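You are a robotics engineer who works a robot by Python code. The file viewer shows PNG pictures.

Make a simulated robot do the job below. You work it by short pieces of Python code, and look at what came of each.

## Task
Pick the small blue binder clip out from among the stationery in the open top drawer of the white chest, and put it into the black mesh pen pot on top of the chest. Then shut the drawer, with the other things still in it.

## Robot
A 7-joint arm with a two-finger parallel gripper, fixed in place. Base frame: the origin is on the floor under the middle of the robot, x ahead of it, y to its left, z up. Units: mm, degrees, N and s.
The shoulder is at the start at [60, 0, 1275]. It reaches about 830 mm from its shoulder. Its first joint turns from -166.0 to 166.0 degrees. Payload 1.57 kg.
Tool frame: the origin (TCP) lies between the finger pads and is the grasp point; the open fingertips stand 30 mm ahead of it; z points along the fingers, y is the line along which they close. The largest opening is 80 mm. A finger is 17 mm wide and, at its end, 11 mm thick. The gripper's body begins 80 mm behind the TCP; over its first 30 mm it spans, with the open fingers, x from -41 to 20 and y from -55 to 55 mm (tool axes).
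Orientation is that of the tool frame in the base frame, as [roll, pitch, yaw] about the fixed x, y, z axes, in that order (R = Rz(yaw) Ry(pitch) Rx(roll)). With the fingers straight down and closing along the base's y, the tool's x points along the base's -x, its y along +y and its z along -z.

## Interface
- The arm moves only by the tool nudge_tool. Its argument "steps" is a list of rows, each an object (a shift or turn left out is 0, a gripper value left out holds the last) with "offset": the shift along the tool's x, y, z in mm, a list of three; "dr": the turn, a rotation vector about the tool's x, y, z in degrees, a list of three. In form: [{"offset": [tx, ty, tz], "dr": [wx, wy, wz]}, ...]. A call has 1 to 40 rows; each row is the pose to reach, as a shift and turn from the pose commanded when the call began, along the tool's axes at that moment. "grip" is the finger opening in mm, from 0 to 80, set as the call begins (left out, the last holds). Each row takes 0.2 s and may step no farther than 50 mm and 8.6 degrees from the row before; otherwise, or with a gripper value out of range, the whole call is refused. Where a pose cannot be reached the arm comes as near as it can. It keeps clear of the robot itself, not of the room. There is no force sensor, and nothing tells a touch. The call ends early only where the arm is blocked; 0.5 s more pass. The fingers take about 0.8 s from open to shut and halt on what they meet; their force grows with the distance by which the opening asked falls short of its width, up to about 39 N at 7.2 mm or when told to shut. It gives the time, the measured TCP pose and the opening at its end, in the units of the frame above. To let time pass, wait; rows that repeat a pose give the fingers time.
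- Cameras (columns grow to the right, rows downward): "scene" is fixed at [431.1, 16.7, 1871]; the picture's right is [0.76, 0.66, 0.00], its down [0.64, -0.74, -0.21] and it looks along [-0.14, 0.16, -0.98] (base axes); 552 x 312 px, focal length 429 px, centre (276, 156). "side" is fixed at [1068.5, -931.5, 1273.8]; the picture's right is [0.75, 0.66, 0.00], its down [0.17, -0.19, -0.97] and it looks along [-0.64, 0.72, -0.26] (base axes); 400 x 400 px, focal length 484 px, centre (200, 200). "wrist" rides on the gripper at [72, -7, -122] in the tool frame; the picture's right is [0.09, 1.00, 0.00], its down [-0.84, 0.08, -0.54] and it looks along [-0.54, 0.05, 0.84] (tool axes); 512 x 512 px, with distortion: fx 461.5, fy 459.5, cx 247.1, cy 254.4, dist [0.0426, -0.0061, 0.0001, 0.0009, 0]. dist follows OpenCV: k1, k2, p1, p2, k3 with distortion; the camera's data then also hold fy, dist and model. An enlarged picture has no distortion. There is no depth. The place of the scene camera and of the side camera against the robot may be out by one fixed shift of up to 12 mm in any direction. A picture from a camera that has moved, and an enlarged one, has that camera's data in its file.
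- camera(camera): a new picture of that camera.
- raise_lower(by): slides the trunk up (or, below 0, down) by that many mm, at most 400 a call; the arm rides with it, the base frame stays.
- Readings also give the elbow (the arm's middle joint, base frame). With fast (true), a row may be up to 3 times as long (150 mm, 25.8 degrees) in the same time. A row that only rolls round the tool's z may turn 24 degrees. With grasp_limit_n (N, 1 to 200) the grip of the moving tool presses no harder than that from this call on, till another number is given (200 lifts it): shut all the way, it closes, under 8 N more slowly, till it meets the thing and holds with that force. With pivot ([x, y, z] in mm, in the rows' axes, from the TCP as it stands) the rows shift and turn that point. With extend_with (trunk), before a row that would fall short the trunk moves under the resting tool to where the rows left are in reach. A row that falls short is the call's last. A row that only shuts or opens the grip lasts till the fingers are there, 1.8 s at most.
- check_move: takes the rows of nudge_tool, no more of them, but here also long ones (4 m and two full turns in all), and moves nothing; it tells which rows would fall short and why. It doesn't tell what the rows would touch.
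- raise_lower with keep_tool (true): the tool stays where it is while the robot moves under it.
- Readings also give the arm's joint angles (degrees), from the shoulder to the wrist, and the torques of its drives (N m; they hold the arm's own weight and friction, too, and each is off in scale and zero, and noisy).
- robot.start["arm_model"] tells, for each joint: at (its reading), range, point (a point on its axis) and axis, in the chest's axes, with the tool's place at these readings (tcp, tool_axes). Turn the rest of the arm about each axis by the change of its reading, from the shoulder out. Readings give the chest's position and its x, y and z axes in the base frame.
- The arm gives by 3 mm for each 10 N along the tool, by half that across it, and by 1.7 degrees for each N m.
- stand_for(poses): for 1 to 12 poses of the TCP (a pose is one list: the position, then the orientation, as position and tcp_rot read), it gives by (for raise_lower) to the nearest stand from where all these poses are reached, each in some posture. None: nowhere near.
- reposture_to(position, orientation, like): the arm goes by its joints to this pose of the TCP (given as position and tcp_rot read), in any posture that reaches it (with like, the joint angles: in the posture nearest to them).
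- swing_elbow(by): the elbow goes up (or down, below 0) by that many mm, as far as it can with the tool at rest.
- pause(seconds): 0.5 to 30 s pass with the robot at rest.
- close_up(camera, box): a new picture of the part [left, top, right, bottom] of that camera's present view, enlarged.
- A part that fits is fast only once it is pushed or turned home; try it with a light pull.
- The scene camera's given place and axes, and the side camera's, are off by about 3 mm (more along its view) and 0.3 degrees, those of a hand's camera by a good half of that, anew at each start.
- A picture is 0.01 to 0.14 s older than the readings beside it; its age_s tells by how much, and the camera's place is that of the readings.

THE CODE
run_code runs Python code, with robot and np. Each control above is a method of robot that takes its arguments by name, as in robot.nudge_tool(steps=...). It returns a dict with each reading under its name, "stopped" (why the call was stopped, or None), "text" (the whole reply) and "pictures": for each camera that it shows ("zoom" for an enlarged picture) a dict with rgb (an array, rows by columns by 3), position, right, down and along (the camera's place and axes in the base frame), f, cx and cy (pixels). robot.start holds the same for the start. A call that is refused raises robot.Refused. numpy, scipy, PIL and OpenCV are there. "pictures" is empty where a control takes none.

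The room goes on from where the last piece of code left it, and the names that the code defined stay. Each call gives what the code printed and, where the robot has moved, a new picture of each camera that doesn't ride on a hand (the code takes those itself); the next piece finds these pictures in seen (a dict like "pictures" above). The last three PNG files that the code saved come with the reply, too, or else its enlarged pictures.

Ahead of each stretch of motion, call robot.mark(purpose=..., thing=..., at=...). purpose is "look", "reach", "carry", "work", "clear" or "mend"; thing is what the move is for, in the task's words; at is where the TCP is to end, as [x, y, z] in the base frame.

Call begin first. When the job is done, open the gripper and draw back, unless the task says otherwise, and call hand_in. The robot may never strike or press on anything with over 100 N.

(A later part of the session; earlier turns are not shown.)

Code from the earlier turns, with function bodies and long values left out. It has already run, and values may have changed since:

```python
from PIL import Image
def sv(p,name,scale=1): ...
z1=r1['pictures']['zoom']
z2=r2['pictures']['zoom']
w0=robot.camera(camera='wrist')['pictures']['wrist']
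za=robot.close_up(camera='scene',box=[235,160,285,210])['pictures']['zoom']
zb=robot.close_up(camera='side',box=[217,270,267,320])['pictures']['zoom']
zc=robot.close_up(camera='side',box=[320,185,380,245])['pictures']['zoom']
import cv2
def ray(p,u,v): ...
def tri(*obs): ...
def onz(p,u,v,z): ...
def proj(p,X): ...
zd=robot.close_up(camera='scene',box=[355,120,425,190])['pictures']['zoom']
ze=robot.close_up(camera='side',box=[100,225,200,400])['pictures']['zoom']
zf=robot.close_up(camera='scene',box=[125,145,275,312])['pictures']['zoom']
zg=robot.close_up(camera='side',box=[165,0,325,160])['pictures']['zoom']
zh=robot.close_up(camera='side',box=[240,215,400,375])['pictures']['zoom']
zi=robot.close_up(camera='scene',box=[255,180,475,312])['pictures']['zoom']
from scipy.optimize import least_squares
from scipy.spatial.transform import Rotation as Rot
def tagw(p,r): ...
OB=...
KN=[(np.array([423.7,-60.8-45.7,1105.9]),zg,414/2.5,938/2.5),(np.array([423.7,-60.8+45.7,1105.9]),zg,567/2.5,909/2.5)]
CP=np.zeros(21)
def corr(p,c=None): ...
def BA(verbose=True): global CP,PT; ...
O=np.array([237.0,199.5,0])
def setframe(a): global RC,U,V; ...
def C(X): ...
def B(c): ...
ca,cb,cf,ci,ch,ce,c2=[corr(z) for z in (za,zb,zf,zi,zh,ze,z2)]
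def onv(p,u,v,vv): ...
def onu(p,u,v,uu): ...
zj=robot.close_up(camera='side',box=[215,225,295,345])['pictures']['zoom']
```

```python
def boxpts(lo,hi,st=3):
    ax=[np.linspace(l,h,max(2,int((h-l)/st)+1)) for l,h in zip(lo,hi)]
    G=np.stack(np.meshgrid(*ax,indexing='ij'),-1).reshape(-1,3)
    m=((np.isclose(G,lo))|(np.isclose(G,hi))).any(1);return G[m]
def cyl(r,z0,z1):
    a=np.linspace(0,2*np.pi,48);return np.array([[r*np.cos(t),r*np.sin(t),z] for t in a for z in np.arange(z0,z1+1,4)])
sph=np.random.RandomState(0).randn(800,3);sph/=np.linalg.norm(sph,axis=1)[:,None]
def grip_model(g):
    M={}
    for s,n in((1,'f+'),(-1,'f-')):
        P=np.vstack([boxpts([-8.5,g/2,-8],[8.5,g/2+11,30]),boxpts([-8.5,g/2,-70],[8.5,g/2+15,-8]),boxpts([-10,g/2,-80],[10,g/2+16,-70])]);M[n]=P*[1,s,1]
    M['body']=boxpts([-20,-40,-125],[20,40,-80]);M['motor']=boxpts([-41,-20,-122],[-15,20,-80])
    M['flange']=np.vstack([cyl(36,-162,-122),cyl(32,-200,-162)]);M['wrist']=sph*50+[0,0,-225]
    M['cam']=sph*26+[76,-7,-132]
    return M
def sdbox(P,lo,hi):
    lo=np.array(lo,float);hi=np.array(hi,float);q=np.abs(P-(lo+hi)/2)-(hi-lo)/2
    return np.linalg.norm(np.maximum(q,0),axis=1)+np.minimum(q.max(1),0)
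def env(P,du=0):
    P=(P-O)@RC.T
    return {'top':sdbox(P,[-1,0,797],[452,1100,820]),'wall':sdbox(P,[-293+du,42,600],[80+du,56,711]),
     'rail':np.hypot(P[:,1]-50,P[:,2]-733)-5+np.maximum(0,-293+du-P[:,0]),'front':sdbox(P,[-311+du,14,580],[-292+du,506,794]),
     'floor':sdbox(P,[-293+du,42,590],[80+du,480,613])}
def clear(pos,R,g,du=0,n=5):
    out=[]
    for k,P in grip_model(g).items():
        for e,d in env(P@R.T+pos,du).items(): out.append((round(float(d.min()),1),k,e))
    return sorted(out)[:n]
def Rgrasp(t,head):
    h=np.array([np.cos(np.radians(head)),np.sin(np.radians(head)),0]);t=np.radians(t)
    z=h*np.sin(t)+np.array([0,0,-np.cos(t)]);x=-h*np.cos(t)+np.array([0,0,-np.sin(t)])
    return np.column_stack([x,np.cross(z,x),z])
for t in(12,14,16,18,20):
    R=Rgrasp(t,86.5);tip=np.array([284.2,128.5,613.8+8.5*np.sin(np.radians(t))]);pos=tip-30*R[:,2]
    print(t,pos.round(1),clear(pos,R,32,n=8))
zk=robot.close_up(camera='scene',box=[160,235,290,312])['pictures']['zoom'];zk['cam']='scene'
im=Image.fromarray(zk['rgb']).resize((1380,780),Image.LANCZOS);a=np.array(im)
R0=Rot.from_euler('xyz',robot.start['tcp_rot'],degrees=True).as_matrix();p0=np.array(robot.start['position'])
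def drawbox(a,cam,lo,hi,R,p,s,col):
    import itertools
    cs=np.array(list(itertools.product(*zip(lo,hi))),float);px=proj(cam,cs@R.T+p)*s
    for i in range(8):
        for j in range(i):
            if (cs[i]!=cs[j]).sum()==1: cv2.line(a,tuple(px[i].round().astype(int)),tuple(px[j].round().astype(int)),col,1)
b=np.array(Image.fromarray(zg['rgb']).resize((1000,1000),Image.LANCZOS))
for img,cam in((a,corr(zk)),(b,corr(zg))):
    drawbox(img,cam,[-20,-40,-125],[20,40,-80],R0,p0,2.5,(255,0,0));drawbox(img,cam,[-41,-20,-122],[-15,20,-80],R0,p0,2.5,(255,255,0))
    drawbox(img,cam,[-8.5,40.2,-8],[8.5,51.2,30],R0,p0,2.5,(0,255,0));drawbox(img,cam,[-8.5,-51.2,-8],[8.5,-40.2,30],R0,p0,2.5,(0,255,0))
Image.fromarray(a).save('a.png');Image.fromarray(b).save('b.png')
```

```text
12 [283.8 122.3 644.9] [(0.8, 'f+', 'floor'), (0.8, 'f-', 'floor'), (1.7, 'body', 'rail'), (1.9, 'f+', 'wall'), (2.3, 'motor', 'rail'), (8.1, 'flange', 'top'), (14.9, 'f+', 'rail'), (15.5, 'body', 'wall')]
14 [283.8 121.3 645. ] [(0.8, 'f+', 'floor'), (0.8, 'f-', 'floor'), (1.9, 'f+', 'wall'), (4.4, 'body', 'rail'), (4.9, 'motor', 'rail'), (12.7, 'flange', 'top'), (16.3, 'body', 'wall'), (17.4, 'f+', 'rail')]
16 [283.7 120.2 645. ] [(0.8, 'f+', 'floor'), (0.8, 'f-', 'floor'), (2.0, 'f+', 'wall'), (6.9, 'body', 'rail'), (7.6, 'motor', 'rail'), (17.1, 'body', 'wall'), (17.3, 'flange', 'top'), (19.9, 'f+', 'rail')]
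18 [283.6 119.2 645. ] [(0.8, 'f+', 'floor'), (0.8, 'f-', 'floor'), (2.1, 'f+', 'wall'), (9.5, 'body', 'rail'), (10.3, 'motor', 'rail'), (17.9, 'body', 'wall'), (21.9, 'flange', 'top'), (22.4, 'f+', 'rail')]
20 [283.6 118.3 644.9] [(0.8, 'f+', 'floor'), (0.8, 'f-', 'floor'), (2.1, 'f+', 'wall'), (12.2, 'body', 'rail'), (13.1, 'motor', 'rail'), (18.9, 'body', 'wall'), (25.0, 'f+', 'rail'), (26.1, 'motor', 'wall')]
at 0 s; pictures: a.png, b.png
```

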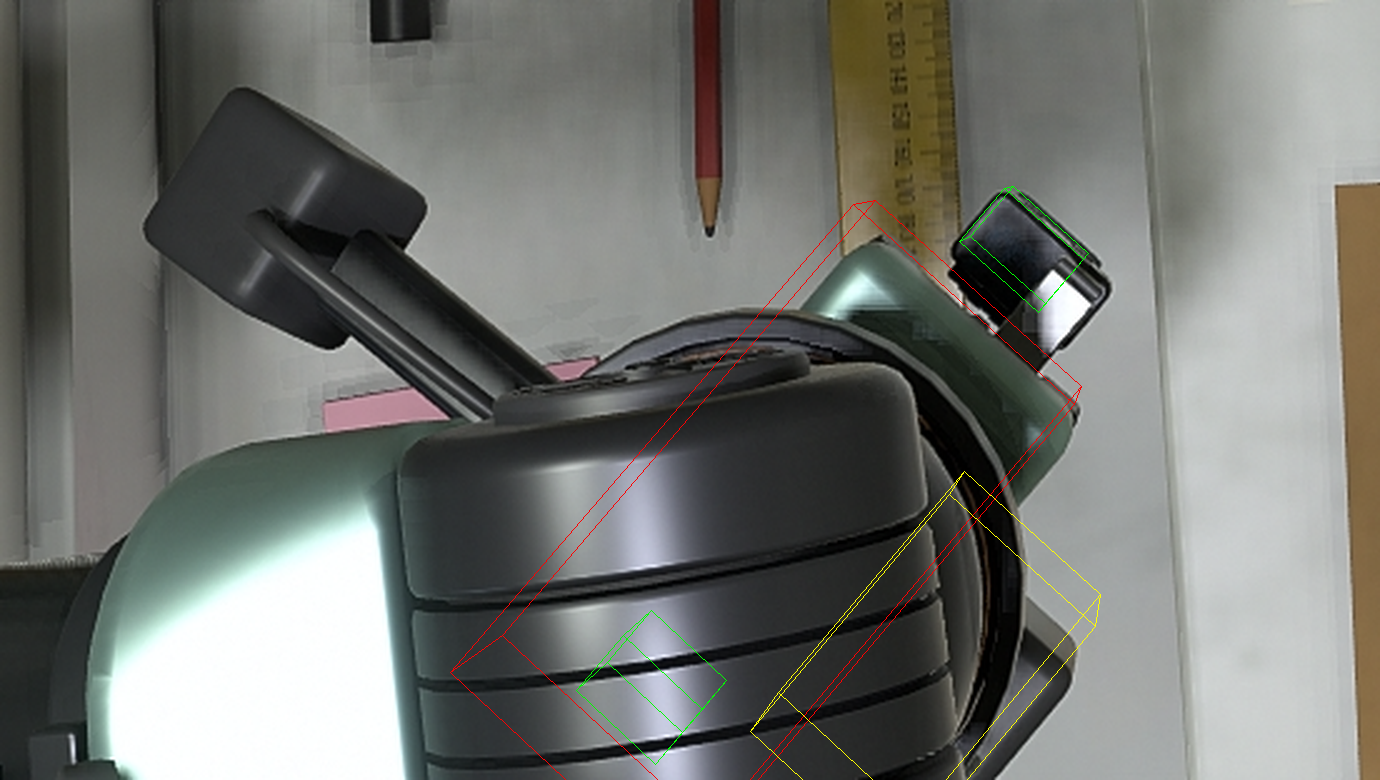

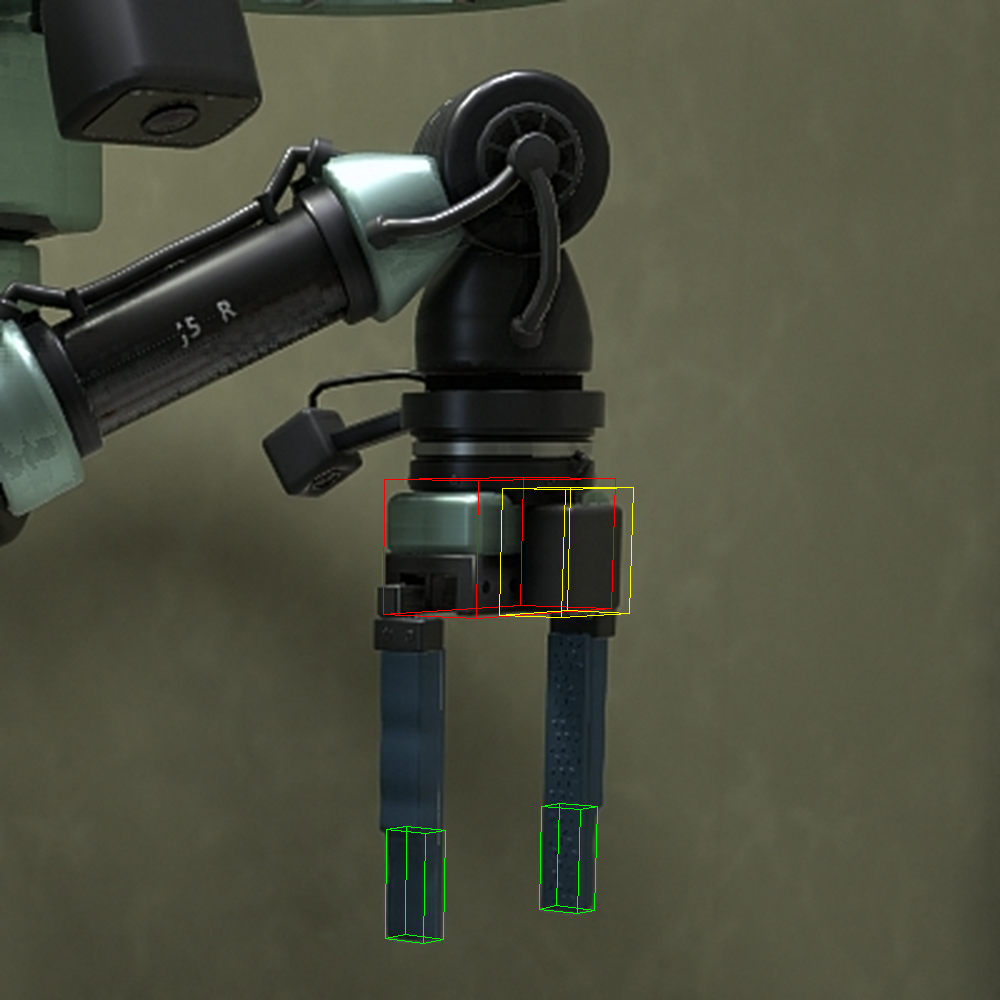

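```python
from scipy.spatial.transform import Slerp
from scipy.interpolate import CubicSpline, PchipInterpolator
cmdP=np.array(robot.start['position'],float);cmdR=R0.copy()
def eul(R): return Rot.from_matrix(R).as_euler('xyz',degrees=True)
def plan(wps,step=40,astep=7,P0=None,Rs=None,minn=2,smooth=0.12):
    """wps: list of (pos,R); rounded polyline, eased in and out"""
    P0=cmdP if P0 is None else P0;Rs=cmdR if Rs is None else Rs
    Ps=[np.array(P0,float)]+[np.array(w[0],float) for w in wps];Rl=[Rs]+[w[1] for w in wps]
    L=[0]
    for i in range(1,len(Ps)):
        a=np.degrees(Rot.from_matrix(Rl[i-1].T@Rl[i]).magnitude())
        L.append(L[-1]+max(np.linalg.norm(Ps[i]-Ps[i-1])/step,a/astep,1e-3))
    L=np.array(L);T=L[-1];sl=Slerp(L,Rot.from_matrix(np.array(Rl)))
    def at(s):
        s=np.clip(s,0,T);w=min(smooth*T,1.5,s,T-s) if len(Ps)>2 else 0
        ss=np.clip(s+w*np.linspace(-1,1,9),0,T)
        p=np.array([np.interp(ss,L,[q[k] for q in Ps]).mean() for k in range(3)])
        return p,sl(ss).mean().as_matrix()
    ramp=2.0;n=max(minn,int(np.ceil(T+ramp)));ramp=min(ramp,n/2)
    t=np.linspace(0,n,n*50+1);v=np.minimum(1,np.minimum(t,n-t)/ramp);s=np.cumsum(v);s=s/s[-1]*T
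    return [at(s[50*i]) for i in range(1,n+1)]
def rows_of(path):
    return [{'offset':(cmdR.T@(p-cmdP)).round(2).tolist(),'dr':np.degrees(Rot.from_matrix(cmdR.T@R).as_rotvec()).round(3).tolist()} for p,R in path]
def go(path,**kw):
    global cmdP,cmdR,last
    r=robot.nudge_tool(steps=rows_of(path),**kw);last=r
    cmdP,cmdR=path[-1][0].copy(),path[-1][1].copy()
    Rm=Rot.from_euler('xyz',r['tcp_rot'],degrees=True).as_matrix()
    print(r['text']);print('stopped',r['stopped'],'err',(np.array(r['position'])-cmdP).round(1),np.degrees(Rot.from_matrix(Rm@cmdR.T).as_rotvec()).round(2))
    return r
def wpic(box=None):
    r=robot.camera(camera='wrist') if box is None else robot.close_up(camera='wrist',box=box)
    p=r['pictures']['wrist' if box is None else 'zoom'];return tagw(p,last)
TILT=15;RG=Rgrasp(TILT,86.5)
tipG=np.array([284.2,128.5,613.8+8.5*np.sin(np.radians(TILT))]);PG=tipG-30*RG[:,2]
H1=PG-100*RG[:,2]
path=plan([(PG-270*RG[:,2]+np.array([5,-5,0]),RG),(H1,RG)])
print(len(path))
for p,R in path: print(C(p),eul(R).round(0),clear(p,R,40,n=2))
print(robot.check_move(steps=rows_of(path)+rows_of([(PG,RG)]))['text'])
```

```text
19
[ -52.   312.7 1131.3] [ 180.    0. -178.] [(282.4, 'f+', 'top'), (287.2, 'f-', 'top')]
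[ -53.3  302.3 1117.5] [ 179.    1. -173.] [(269.4, 'f+', 'top'), (273.5, 'f-', 'top')]
[ -55.2  288.6 1099.4] [ 178.    2. -166.] [(252.3, 'f+', 'top'), (255.4, 'f-', 'top')]
[ -57.   274.8 1081.2] [ 178.    3. -160.] [(235.3, 'f+', 'top'), (237.4, 'f-', 'top')]
[ -58.9  261.1 1063. ] [ 177.    5. -153.] [(218.5, 'f+', 'top'), (219.5, 'f-', 'top')]
[ -60.7  247.3 1044.8] [ 177.    6. -146.] [(201.7, 'f-', 'top'), (201.8, 'f+', 'top')]
[ -62.5  233.6 1026.7] [ 177.    7. -139.] [(183.7, 'f-', 'top'), (185.3, 'f+', 'top')]
[ -64.4  219.9 1008.5] [ 177.    8. -133.] [(165.9, 'f-', 'top'), (169.2, 'f+', 'top')]
[-66.2 206.1 990.3] [ 177.   10. -126.] [(148.3, 'f-', 'top'), (153.6, 'f+', 'top')]
[-68.  192.4 972.2] [ 178.   11. -119.] [(131.0, 'f-', 'top'), (138.7, 'f+', 'top')]
[-69.9 178.7 954. ] [ 178.   12. -112.] [(114.0, 'f-', 'top'), (124.7, 'f+', 'top')]
[-71.7 164.9 935.8] [ 179.   13. -105.] [(97.5, 'f-', 'top'), (112.0, 'f+', 'top')]
[-72.  152.1 914.4] [179.  14. -99.] [(78.3, 'f-', 'top'), (97.6, 'f+', 'top')]
[-69.6 140.8 887.4] [180.  15. -95.] [(54.5, 'f-', 'top'), (80.3, 'f+', 'top')]
[-64.3 131.1 854.4] [180.  15. -94.] [(31.8, 'f-', 'top'), (65.1, 'f+', 'top')]
[-56.9 122.6 816.9] [-180.   15.  -93.] [(24.3, 'f-', 'top'), (57.7, 'f+', 'top')]
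[-49.4 114.2 779. ] [-180.   15.  -93.] [(21.7, 'f-', 'top'), (31.0, 'f+', 'rail')]
[-43.7 108.  750.8] [-180.   15.  -93.] [(20.4, 'f+', 'rail'), (21.7, 'body', 'top')]
[-41.8 105.9 741.6] [-180.   15.  -93.] [(15.8, 'body', 'top'), (16.4, 'motor', 'top')]
every row is in reach
at 0 s; pictures: scene, side
```

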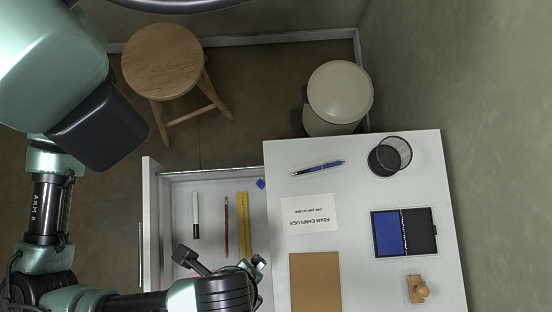

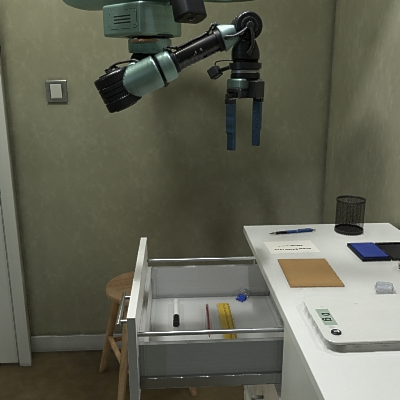

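```python
robot.mark(purpose='reach',thing='small blue binder clip',at=PG.round(1).tolist())
r=go(path,grip=33)
for d in range(100,-1,-20): print(d,clear(PG-d*RG[:,2],RG,33,n=4))
w1=wpic();sv(w1,'a.png',2)
px=proj(corr(w1),[283,135,620])[0];print(px)
w1z=wpic([int(px[0]-55),int(px[1]-55),int(px[0]+55),int(px[1]+55)]);sv(w1z,'b.png',2)
```

```text
clock: 4.2
position: [282.1, 92.1, 740.9]
tcp_rot: [179.9, 14.8, -93.9]
finger_gap: 32.8
joint angles: [75.1, 51.0, -136.3, 111.6, 41.1, -59.8, -26.2]
joint torques: [0.12, 3.08, 3.52, 3.9, 0.03, 0.22, 0.02]
elbow: [138.9, -205.6, 1067.3]
joints allow a turn about the tool's z of: [230.0, -180.0]
trunk travel left (down, up): [-650.0, 340.0]
chest position: [-1.0, -0.5, 1275.4]
chest axes: [[1.0, 0.0, 0.0], [0.0, 1.0, 0.0], [0.0, 0.0, 1.0]]
stopped None err [-0.  -2.8 -0.7] [-0.19  0.11 -0.37]
100 [(15.8, 'body', 'top'), (16.4, 'motor', 'top'), (19.2, 'f+', 'wall'), (22.6, 'f+', 'rail')]
80 [(9.6, 'motor', 'top'), (11.5, 'body', 'top'), (15.3, 'f+', 'wall'), (19.9, 'f+', 'rail')]
60 [(6.9, 'motor', 'top'), (9.8, 'body', 'top'), (11.9, 'f+', 'wall'), (19.7, 'f+', 'rail')]
40 [(6.9, 'motor', 'top'), (8.5, 'f+', 'wall'), (9.7, 'body', 'top'), (17.5, 'flange', 'top')]
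20 [(5.0, 'f+', 'wall'), (7.4, 'motor', 'top'), (10.9, 'body', 'top'), (14.1, 'body', 'rail')]
0 [(0.8, 'f+', 'floor'), (0.8, 'f-', 'floor'), (1.6, 'f+', 'wall'), (5.6, 'body', 'rail')]
[251.43708348 137.94634925]
at 4 s; pictures: scene, side, a.png, b.png
```

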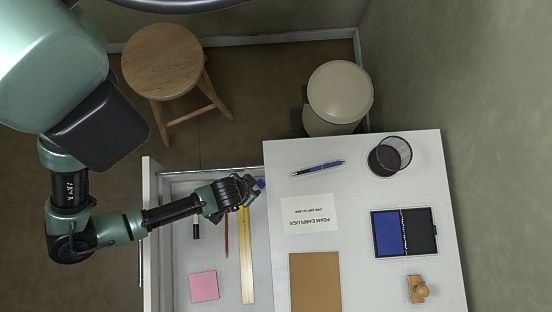

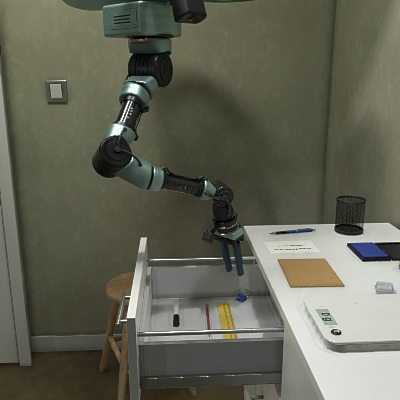

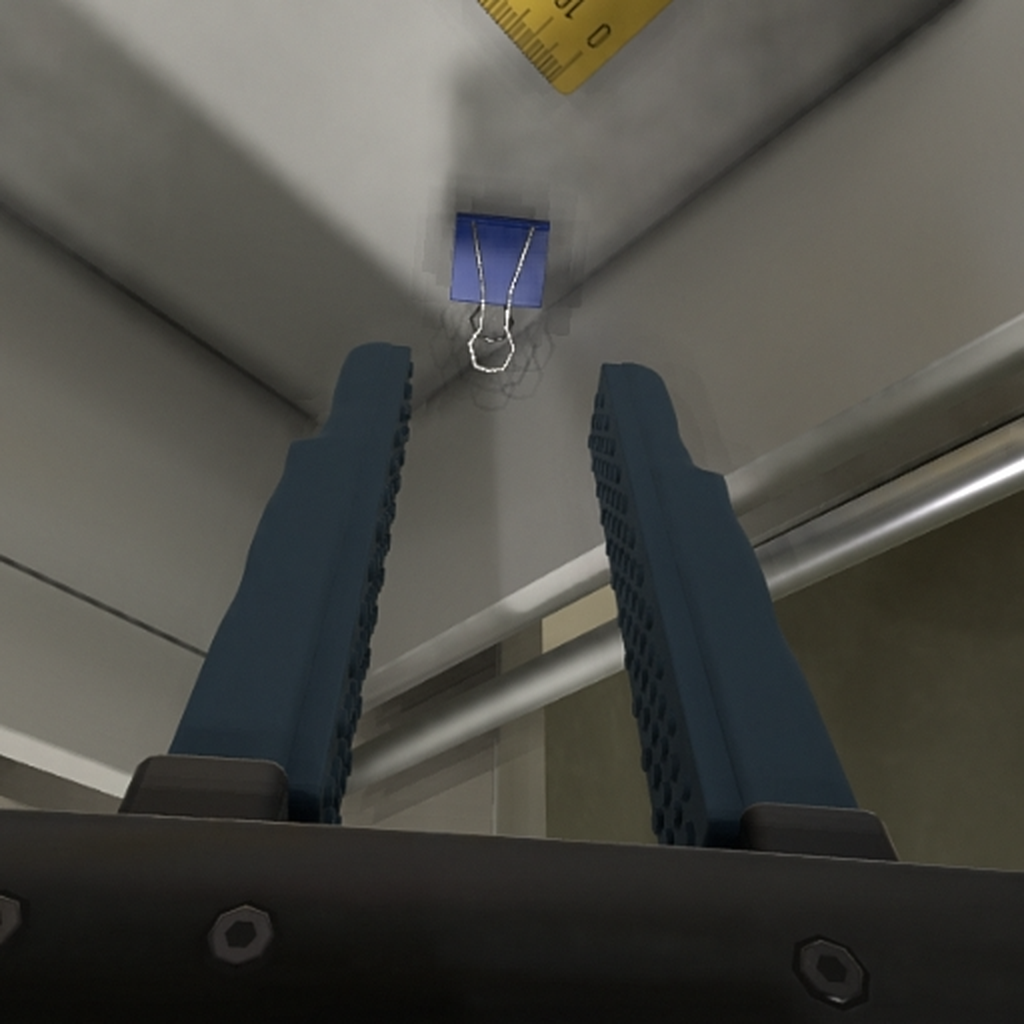

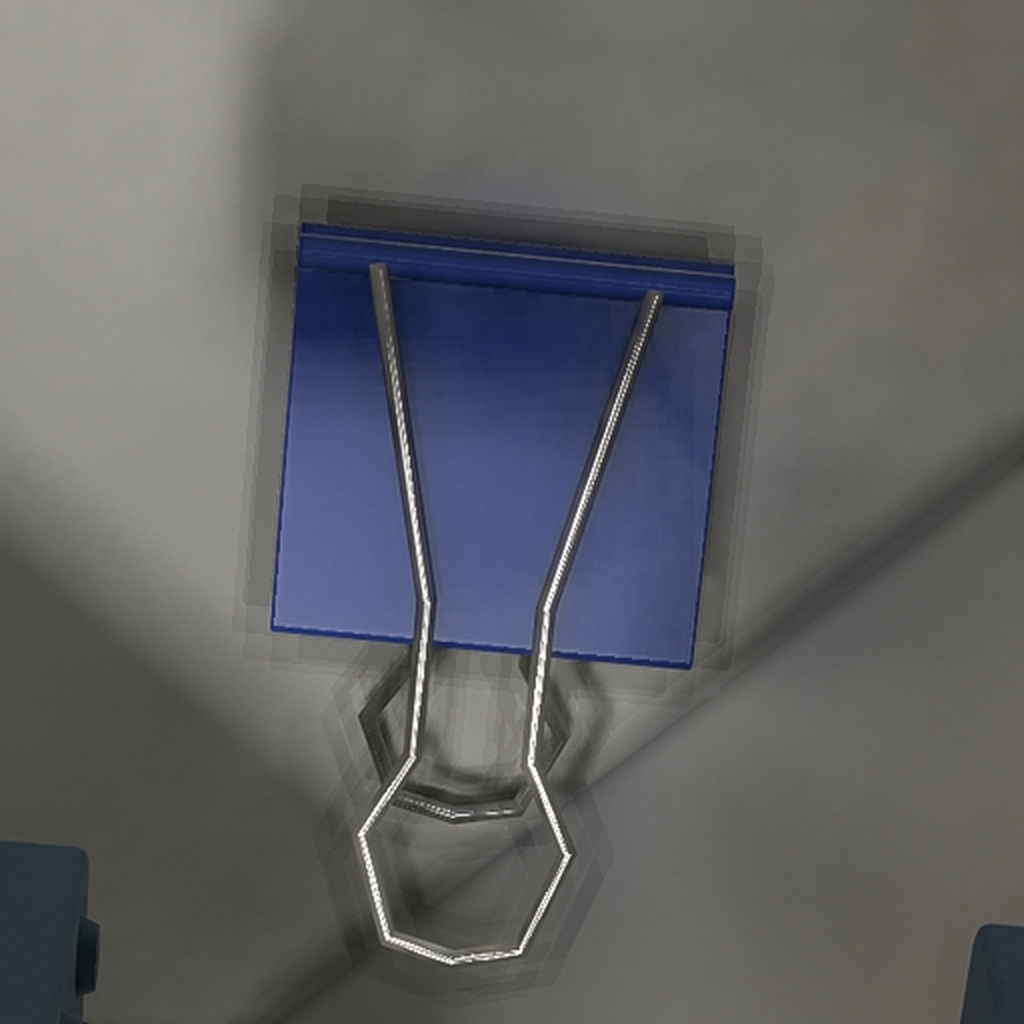

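```python
P1=np.array(last['position']);R1=Rot.from_euler('xyz',last['tcp_rot'],degrees=True).as_matrix()
w1f=wpic([160,140,350,260])
s1=robot.close_up(camera='side',box=[200,240,270,310])['pictures']['zoom'];s1['cam']='side'
t1=robot.close_up(camera='scene',box=[215,160,290,225])['pictures']['zoom'];t1['cam']='scene'
def overlay(p,name,s,P,R,g,extra=[]):
    a=np.array(Image.fromarray(p['rgb']).resize((int(p['rgb'].shape[1]*s),int(p['rgb'].shape[0]*s)),Image.LANCZOS))
    cam=corr(p)
    drawbox(a,cam,[-8.5,g/2,-8],[8.5,g/2+11,30],R,P,s,(0,255,0));drawbox(a,cam,[-8.5,-g/2-11,-8],[8.5,-g/2,30],R,P,s,(0,255,0))
    for X in extra:
        q=proj(cam,X)[0]*s;cv2.circle(a,tuple(q.round().astype(int)),3,(255,0,0),-1)
    Image.fromarray(a).save(name)
ex=[PT[k] for k in('mL','mR','bL')]
overlay(w1f,'a.png',2,P1,R1,32.8,ex);overlay(s1,'b.png',2.5,P1,R1,32.8,ex);overlay(t1,'c.png',2.5,P1,R1,32.8,ex)
```

```text
at 4 s; pictures: a.png, b.png, c.png
```

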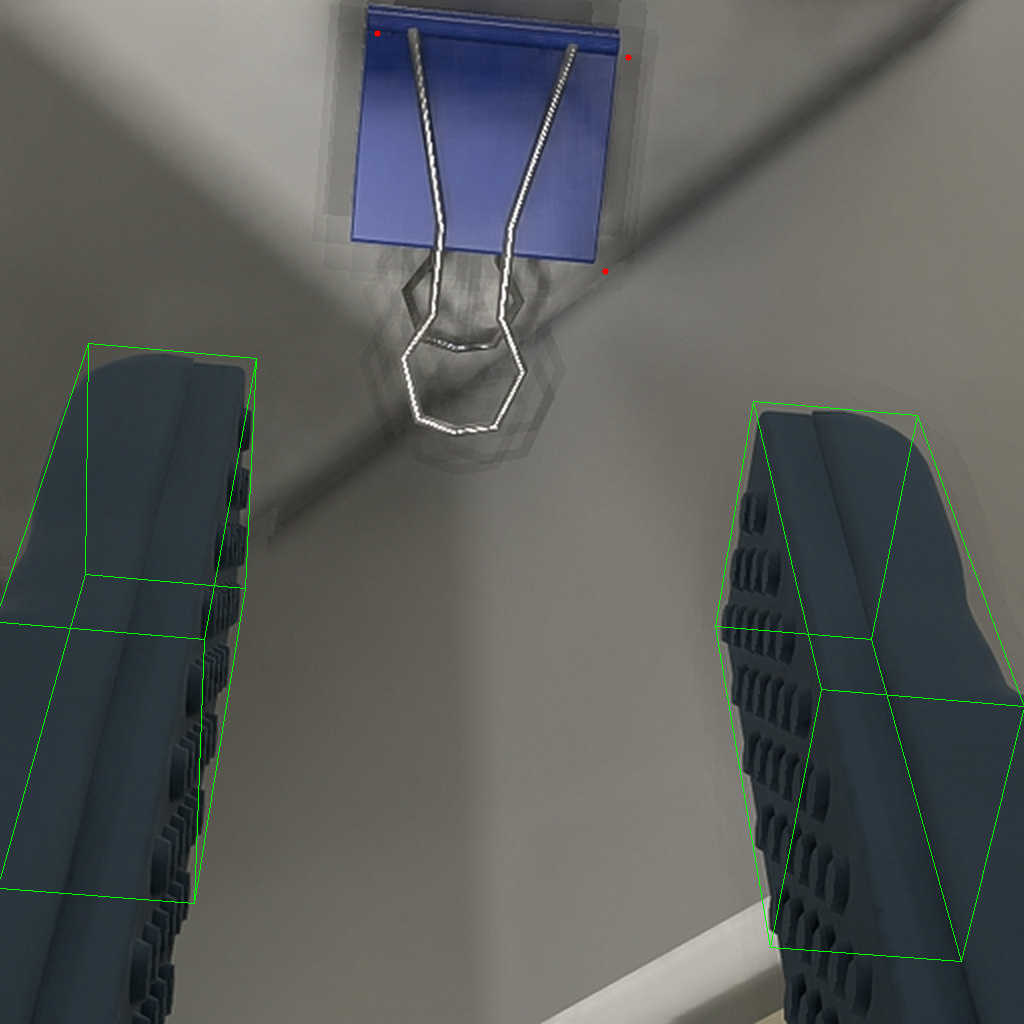

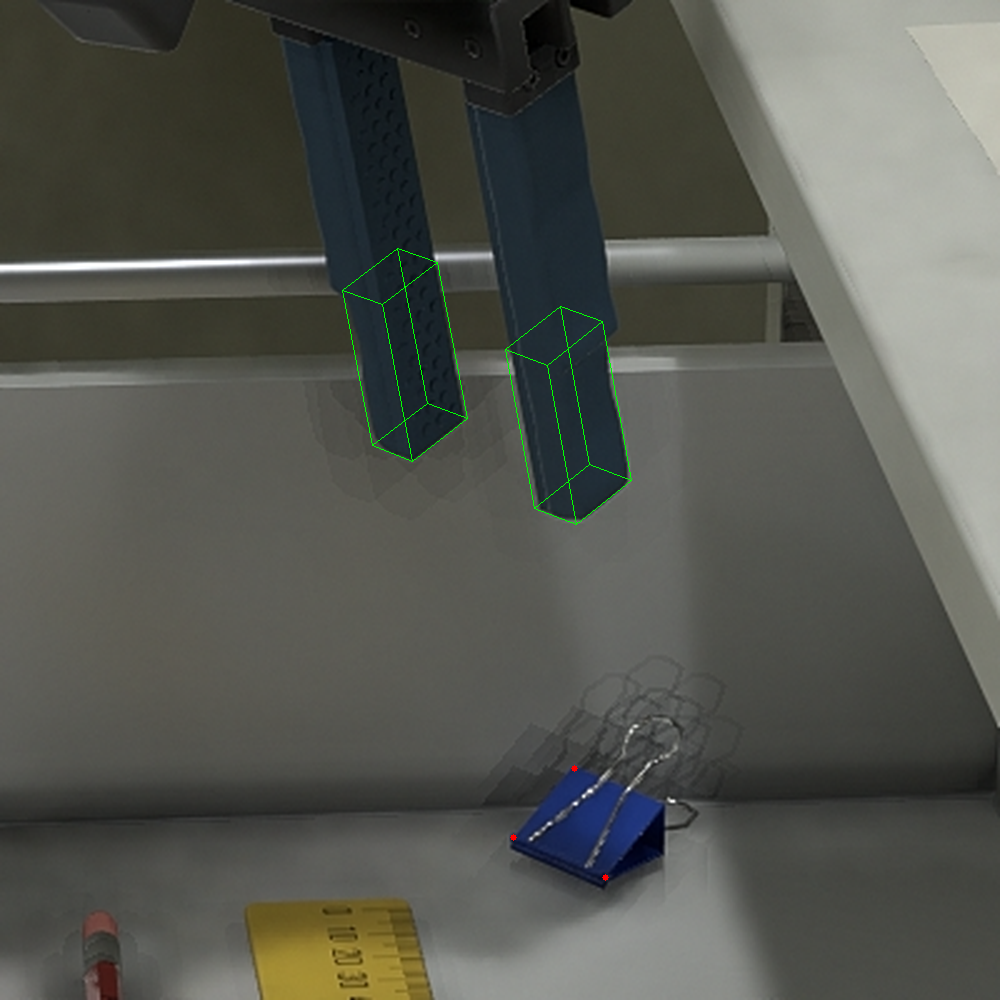

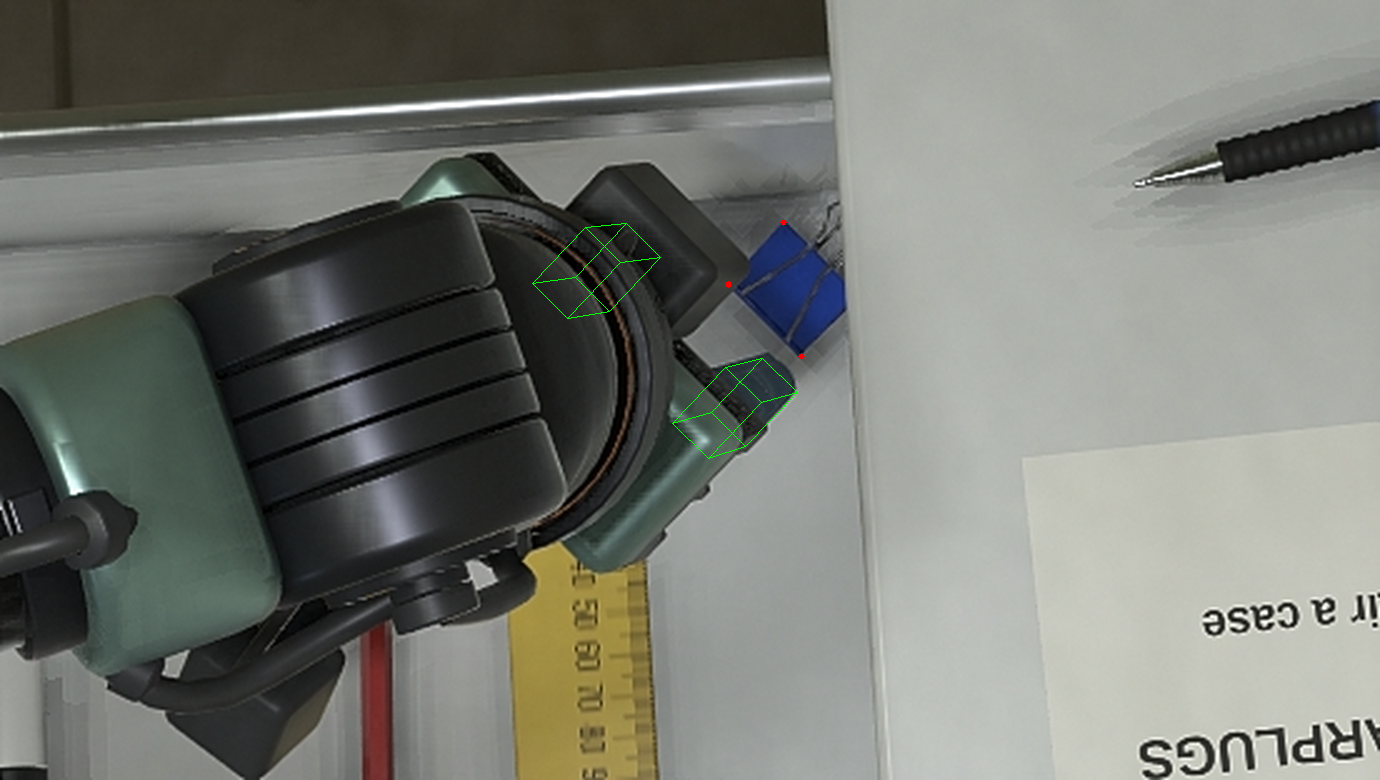

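```python
OB['mL'].append((w1z,735/2,292/2));OB['mR'].append((w1z,300/2,251/2));OB['bL'].append((w1z,691/2,667/2))
OB['bR']=[(zb,236,209),(w1z,272/2,630/2)]
OB['htip']=[(w1z,452/2,961/2),(s1,663/2.5,717/2.5)]
KN+= [(P1+R1@[8.0,17.0,29.7],w1f,762/2,411/2),(P1+R1@[8.0,-17.0,29.7],w1f,244/2,367/2),
      (P1+R1@[0,21.9,30],s1,420/2.5,432/2.5),(P1+R1@[0,-21.9,30],s1,583/2.5,493/2.5)]
BA(False);print(CP.round(2))
for n in('mL','mR','bL','bR','htip','rL','rR','corner','potrim','pC'):print(n,PT[n].round(1),C(PT[n]),tri(*[(corr(p),u,v) for p,u,v in OB[n]])[1])
ca,cb,cw=corr(za),corr(zb),corr(w1)
for z in (612,613,614):
    print(z,'wall foot scene',[C(onz(ca,u/2,v/2,z)) for u,v in[(300,221),(600,199)]],'side',[C(onz(cb,u/2,v/2,z)) for u,v in[(5,432),(250,424)]],'wrist',[C(onz(corr(w1z),u/2,v/2,z)) for u,v in[(1020,452),(600,785)]])
```

```text
[-0.68  0.01 -2.87  0.31 -0.27 -0.09  0.72 -0.4   0.68 -0.15  0.08  0.03
  0.42 -0.04  1.    0.1   0.04 -0.    0.14 -1.61 -2.86]
mL [270.9 121.7 617.2] [-30.9  79.1 617.2] [0.1, 0.1, 0.2]
mR [296. 120. 617.] [-14.3  98.  617. ] [0.4, 0.5, 0.2]
bL [272.3 141.  626.4] [-16.3  66.3 626.4] [0.2, 0.3, 0.2]
bR [297.3 138.5 627.7] [-4.000e-01  8.580e+01  6.277e+02] [0.1, 0.1]
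htip [285.9 153.8 638. ] [  2.4  66.9 638. ] [0.4, 0.4]
rL [245.4  65.6 614.9] [-88.6 100.8 614.9] [0.0, 0.0]
rR [269.4  89.1 615.3] [-55.  101.1 615.3] [0.3, 0.3]
corner [237.8 198.4 819. ] [-2.00e-01  1.40e+00  8.19e+02] [0.4, 0.4]
potrim [501.2 354.6 918.1] [296.6  76.6 918.1] [0.2, 0.2]
pC [431.7  55.1 819.9] [ 36.  239.7 819.9] [0.3, 0.3, 0.1]
612 wall foot scene [array([-76.7,  57.3, 612. ]), array([ -5.5,  56.9, 612. ])] side [array([-84.1,  54.2, 612. ]), array([-37.4,  53.7, 612. ])] wrist [array([-34.7,  56.9, 612. ]), array([  0.8,  55.9, 612. ])]
613 wall foot scene [array([-76.6,  57.5, 613. ]), array([ -5.5,  57.1, 613. ])] side [array([-84.3,  56.2, 613. ]), array([-37.7,  55.7, 613. ])] wrist [array([-35. ,  57.5, 613. ]), array([2.00e-01, 5.64e+01, 6.13e+02])]
614 wall foot scene [array([-76.6,  57.6, 614. ]), array([ -5.4,  57.3, 614. ])] side [array([-84.5,  58.1, 614. ]), array([-37.9,  57.8, 614. ])] wrist [array([-35.3,  58. , 614. ]), array([-2.00e-01,  5.70e+01,  6.14e+02])]
at 4 s; pictures: none, as the robot has not moved
```

```python
def rebase(r=None):
    global cmdP,cmdR
    r=last if r is None else r
    cmdP=np.array(r['position'],float);cmdR=Rot.from_euler('xyz',r['tcp_rot'],degrees=True).as_matrix()
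rebase()
RG=Rgrasp(15,86.2)
tipG=np.array([285.7,127.7,613.7+0.7+8.5*np.sin(np.radians(15))]);PG=tipG-30*RG[:,2]
print(PG)
robot.mark(purpose='reach',thing='small blue binder clip',at=PG.round(1).tolist())
path=plan([(PG-14*RG[:,2],RG)],step=22)
for p,R in path: print(C(p),clear(p,R,33,n=2))
r=go(path)
P2=np.array(r['position']);R2=Rot.from_euler('xyz',r['tcp_rot'],degrees=True).as_matrix()
w2=wpic([165,110,345,290]);ex=[PT[k] for k in('mL','mR','bL','bR')]
s2=robot.close_up(camera='side',box=[215,265,265,315])['pictures']['zoom'];s2['cam']='side'
s2b=robot.close_up(camera='side',box=[190,200,290,300])['pictures']['zoom'];s2b['cam']='side'
overlay(w2,'a.png',2,P2,R2,32.8,ex);overlay(s2,'b.png',2.5,P2,R2,32.8,ex);sv(s2b,'c.png',2)
```

```text
[285.18541157 119.9524993  645.57773667]
[-42.6 106.9 735.7] [(14.4, 'motor', 'top'), (16.0, 'body', 'top')]
[-39.  104.1 720.2] [(10.4, 'motor', 'top'), (12.5, 'body', 'top')]
[-34.3 100.3 699.8] [(7.5, 'motor', 'top'), (10.6, 'body', 'top')]
[-29.5  96.5 679.3] [(6.9, 'motor', 'top'), (9.3, 'f+', 'wall')]
[-25.9  93.7 664.1] [(6.5, 'f+', 'wall'), (7.2, 'motor', 'top')]
[-24.7  92.8 659.1] [(5.5, 'f+', 'wall'), (10.5, 'motor', 'top')]
clock: 5.7
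position: [286.7, 118.1, 660.1]
tcp_rot: [-179.8, 15.1, -93.2]
finger_gap: 32.8
joint angles: [69.2, 40.0, -136.1, 92.0, 38.1, -50.7, -30.9]
joint torques: [0.64, 3.05, 2.68, 3.66, 0.01, 0.21, -0.03]
elbow: [143.8, -155.5, 1030.1]
joints allow a turn about the tool's z of: [230.0, -180.0]
trunk travel left (down, up): [-650.0, 340.0]
chest position: [-1.0, -0.5, 1275.5]
chest axes: [[1.0, 0.0, 0.0], [0.0, 1.0, 0.0], [0.0, 0.0, 1.0]]
stopped None err [1.8 1.8 1. ] [ 0.09 -0.2   0.55]
at 6 s; pictures: scene, side, a.png, b.png, c.png
```

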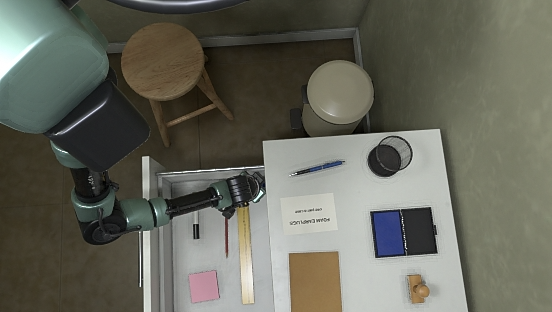

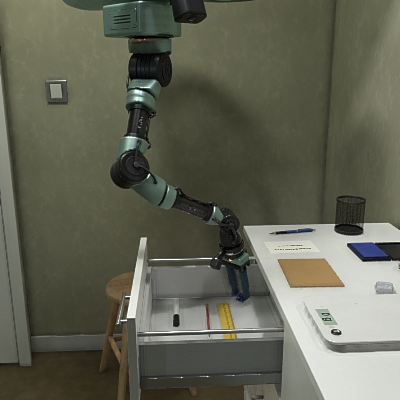

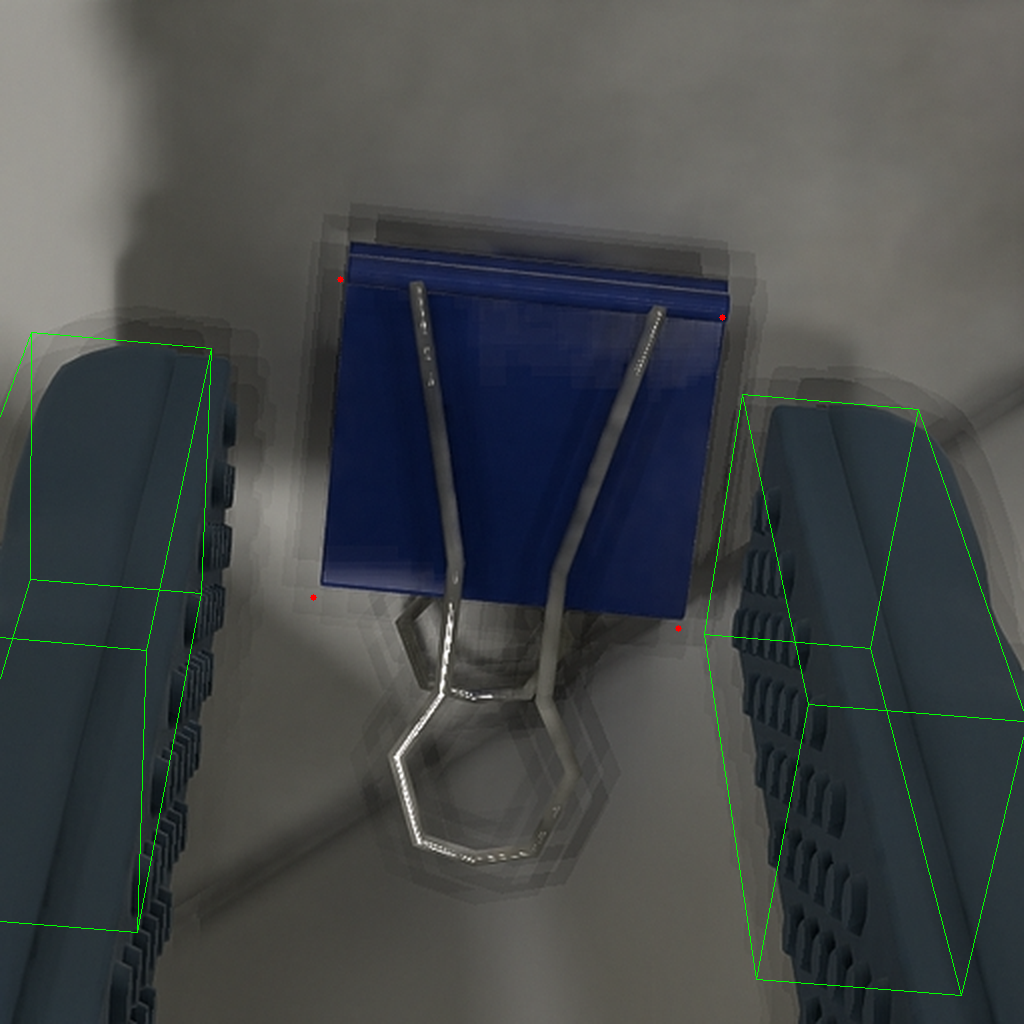

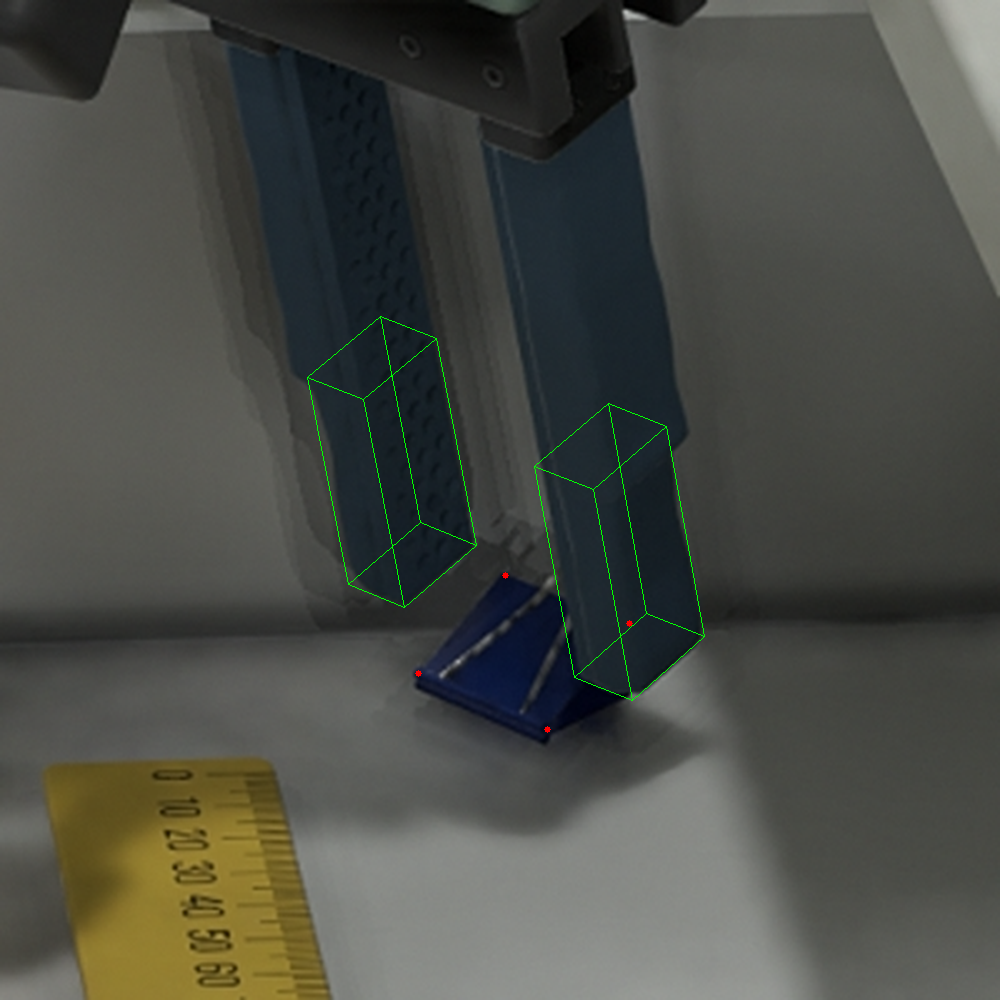

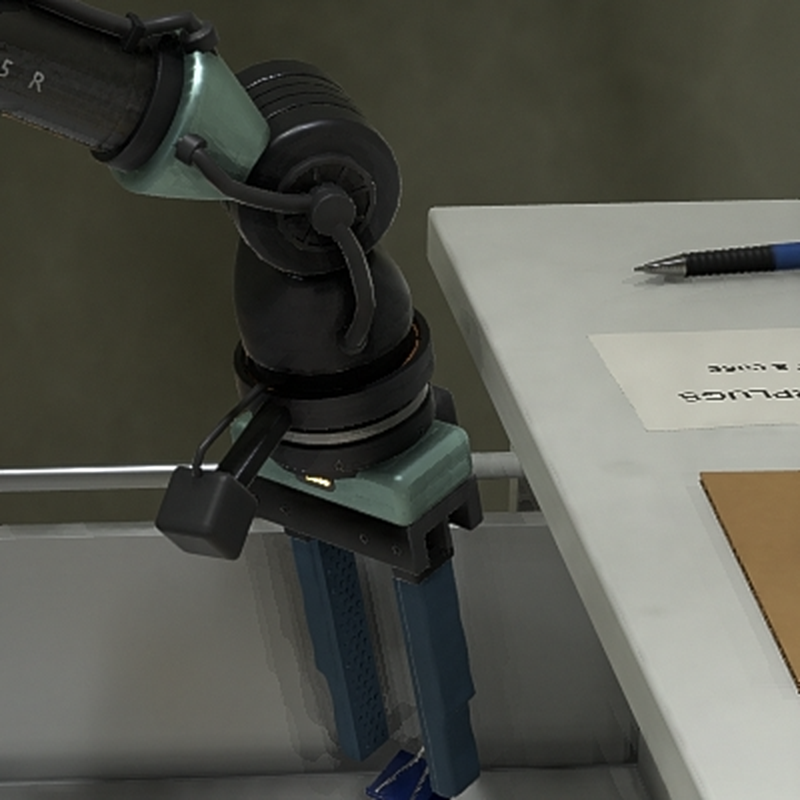

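```python
def camR(p): return np.column_stack([p['right'],p['down'],p['along']])
HE=[]
for p,P,R in((w0,p0,R0),(w1,P1,R1),(w2,P2,R2)):
    t=R.T@(p['position']-P);Rc=R.T@camR(p);HE.append((t,Rc));print(t.round(2),Rot.from_matrix(Rc).as_euler('xyz',degrees=True).round(2))
# hand-eye as fitted on the fingertips at pose 1
q=corr(w1);heT=R1.T@(q['position']-P1);heR=R1.T@camR(q)
def toolpose(p):
    q=corr(p);R=camR(q)@heR.T;return q['position']-R@heT,R
P2c,R2c=toolpose(w2);print('TCP via camera',P2c.round(1),eul(R2c).round(2),'read',P2,'cmd',cmdP.round(1))
OB['mL'].append((w2,728/2,311/2));OB['mR'].append((w2,348/2,272/2));OB['bL'].append((w2,685/2,619/2));OB['bR'].append((w2,322/2,583/2));OB['htip'].append((w2,475/2,860/2))
for n in('mL','mR','bL','bR','htip'):
    o=[(corr(p),u,v) for p,u,v in OB[n]]
    a,e=tri(*o);b,e2=tri(*[x for x in o if x[0]['cam']=='wrist'])
    print(n,a,e,'wrist only',b,' on z:',onz(*o[-1],PT[n][2]),'tool',(R2c.T@(onz(*o[-1],PT[n][2])-P2c)).round(1))
# size based range
for a,b in(((728,311),(348,272)),((685,619),(322,583))):
    o,d1=ray(corr(w2),a[0]/2,a[1]/2);o,d2=ray(corr(w2),b[0]/2,b[1]/2)
    k=25/np.linalg.norm(d1/d1[2]-d2/d2[2]);print('z from 25 mm width',o[2]-k)
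for a,b in(((735,292),(300,251)),((691,667),(272,630))):
    o,d1=ray(corr(w1z),a[0]/2,a[1]/2);o,d2=ray(corr(w1z),b[0]/2,b[1]/2)
    k=25/np.linalg.norm(d1/d1[2]-d2/d2[2]);print('z from 25 mm width (1)',o[2]-k)
print('wall',[C(onz(corr(w2),u/2,v/2,613.7)) for u,v in[(1020,395),(385,800),(175,920)]])
overlay(w2,'a.png',2,P2c,R2c,32.8,ex);overlay(s2,'b.png',2.5,P2c,R2c,32.8,ex);sv(s2,'c.png',2.5)
```

```text
[  70.8   -7.5 -120.5] [-3.285e+01 -6.000e-02  8.476e+01]
[  72.38   -8.11 -123.29] [-3.283e+01  3.000e-02  8.468e+01]
[  71.84   -6.17 -121.59] [-3.282e+01 -2.000e-02  8.475e+01]
TCP via camera [285.  119.2 658.6] [-179.76   15.1   -93.26] read [286.7 118.1 660.1] cmd [284.9 116.3 659.1]
mL [270.8 121.7 617. ] [0.2, 0.3, 0.1, 0.4] wrist only [270.6 122.4 615.6]  on z: [270.6 121.1 617.2] tool [ 9.7 14.7 40.2]
mR [295.9 120.1 616.8] [0.2, 0.7, 0.1, 0.5] wrist only [295.9 121.8 613.8]  on z: [295.5 119.5 617. ] tool [  9.9 -10.3  40.4]
bL [272.1 141.  626.2] [0.3, 0.3, 0.3, 0.5] wrist only [272.  142.4 624.2]  on z: [271.9 140.1 626.4] tool [-11.1  14.4  36.3]
bR [297.1 138.4 627.3] [0.6, 0.3, 0.8] wrist only [297.3 142.3 622.1]  on z: [296.7 137.1 627.7] tool [ -9.9 -10.5  34.7]
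htip [285.7 153.8 637.8] [0.6, 0.2, 0.5] wrist only [285.8 157.7 633.8]  on z: [285.5 152.8 638. ] tool [-27.1   1.6  28.6]
z from 25 mm width 616.9277236139712
z from 25 mm width 626.043448320544
z from 25 mm width (1) 618.0790254814979
z from 25 mm width (1) 626.0172626993598
wall [array([-40.4,  58.3, 613.7]), array([ 21.2,  57.7, 613.7]), array([ 45.4,  58.8, 613.7])]
at 6 s; pictures: a.png, b.png, c.png
```

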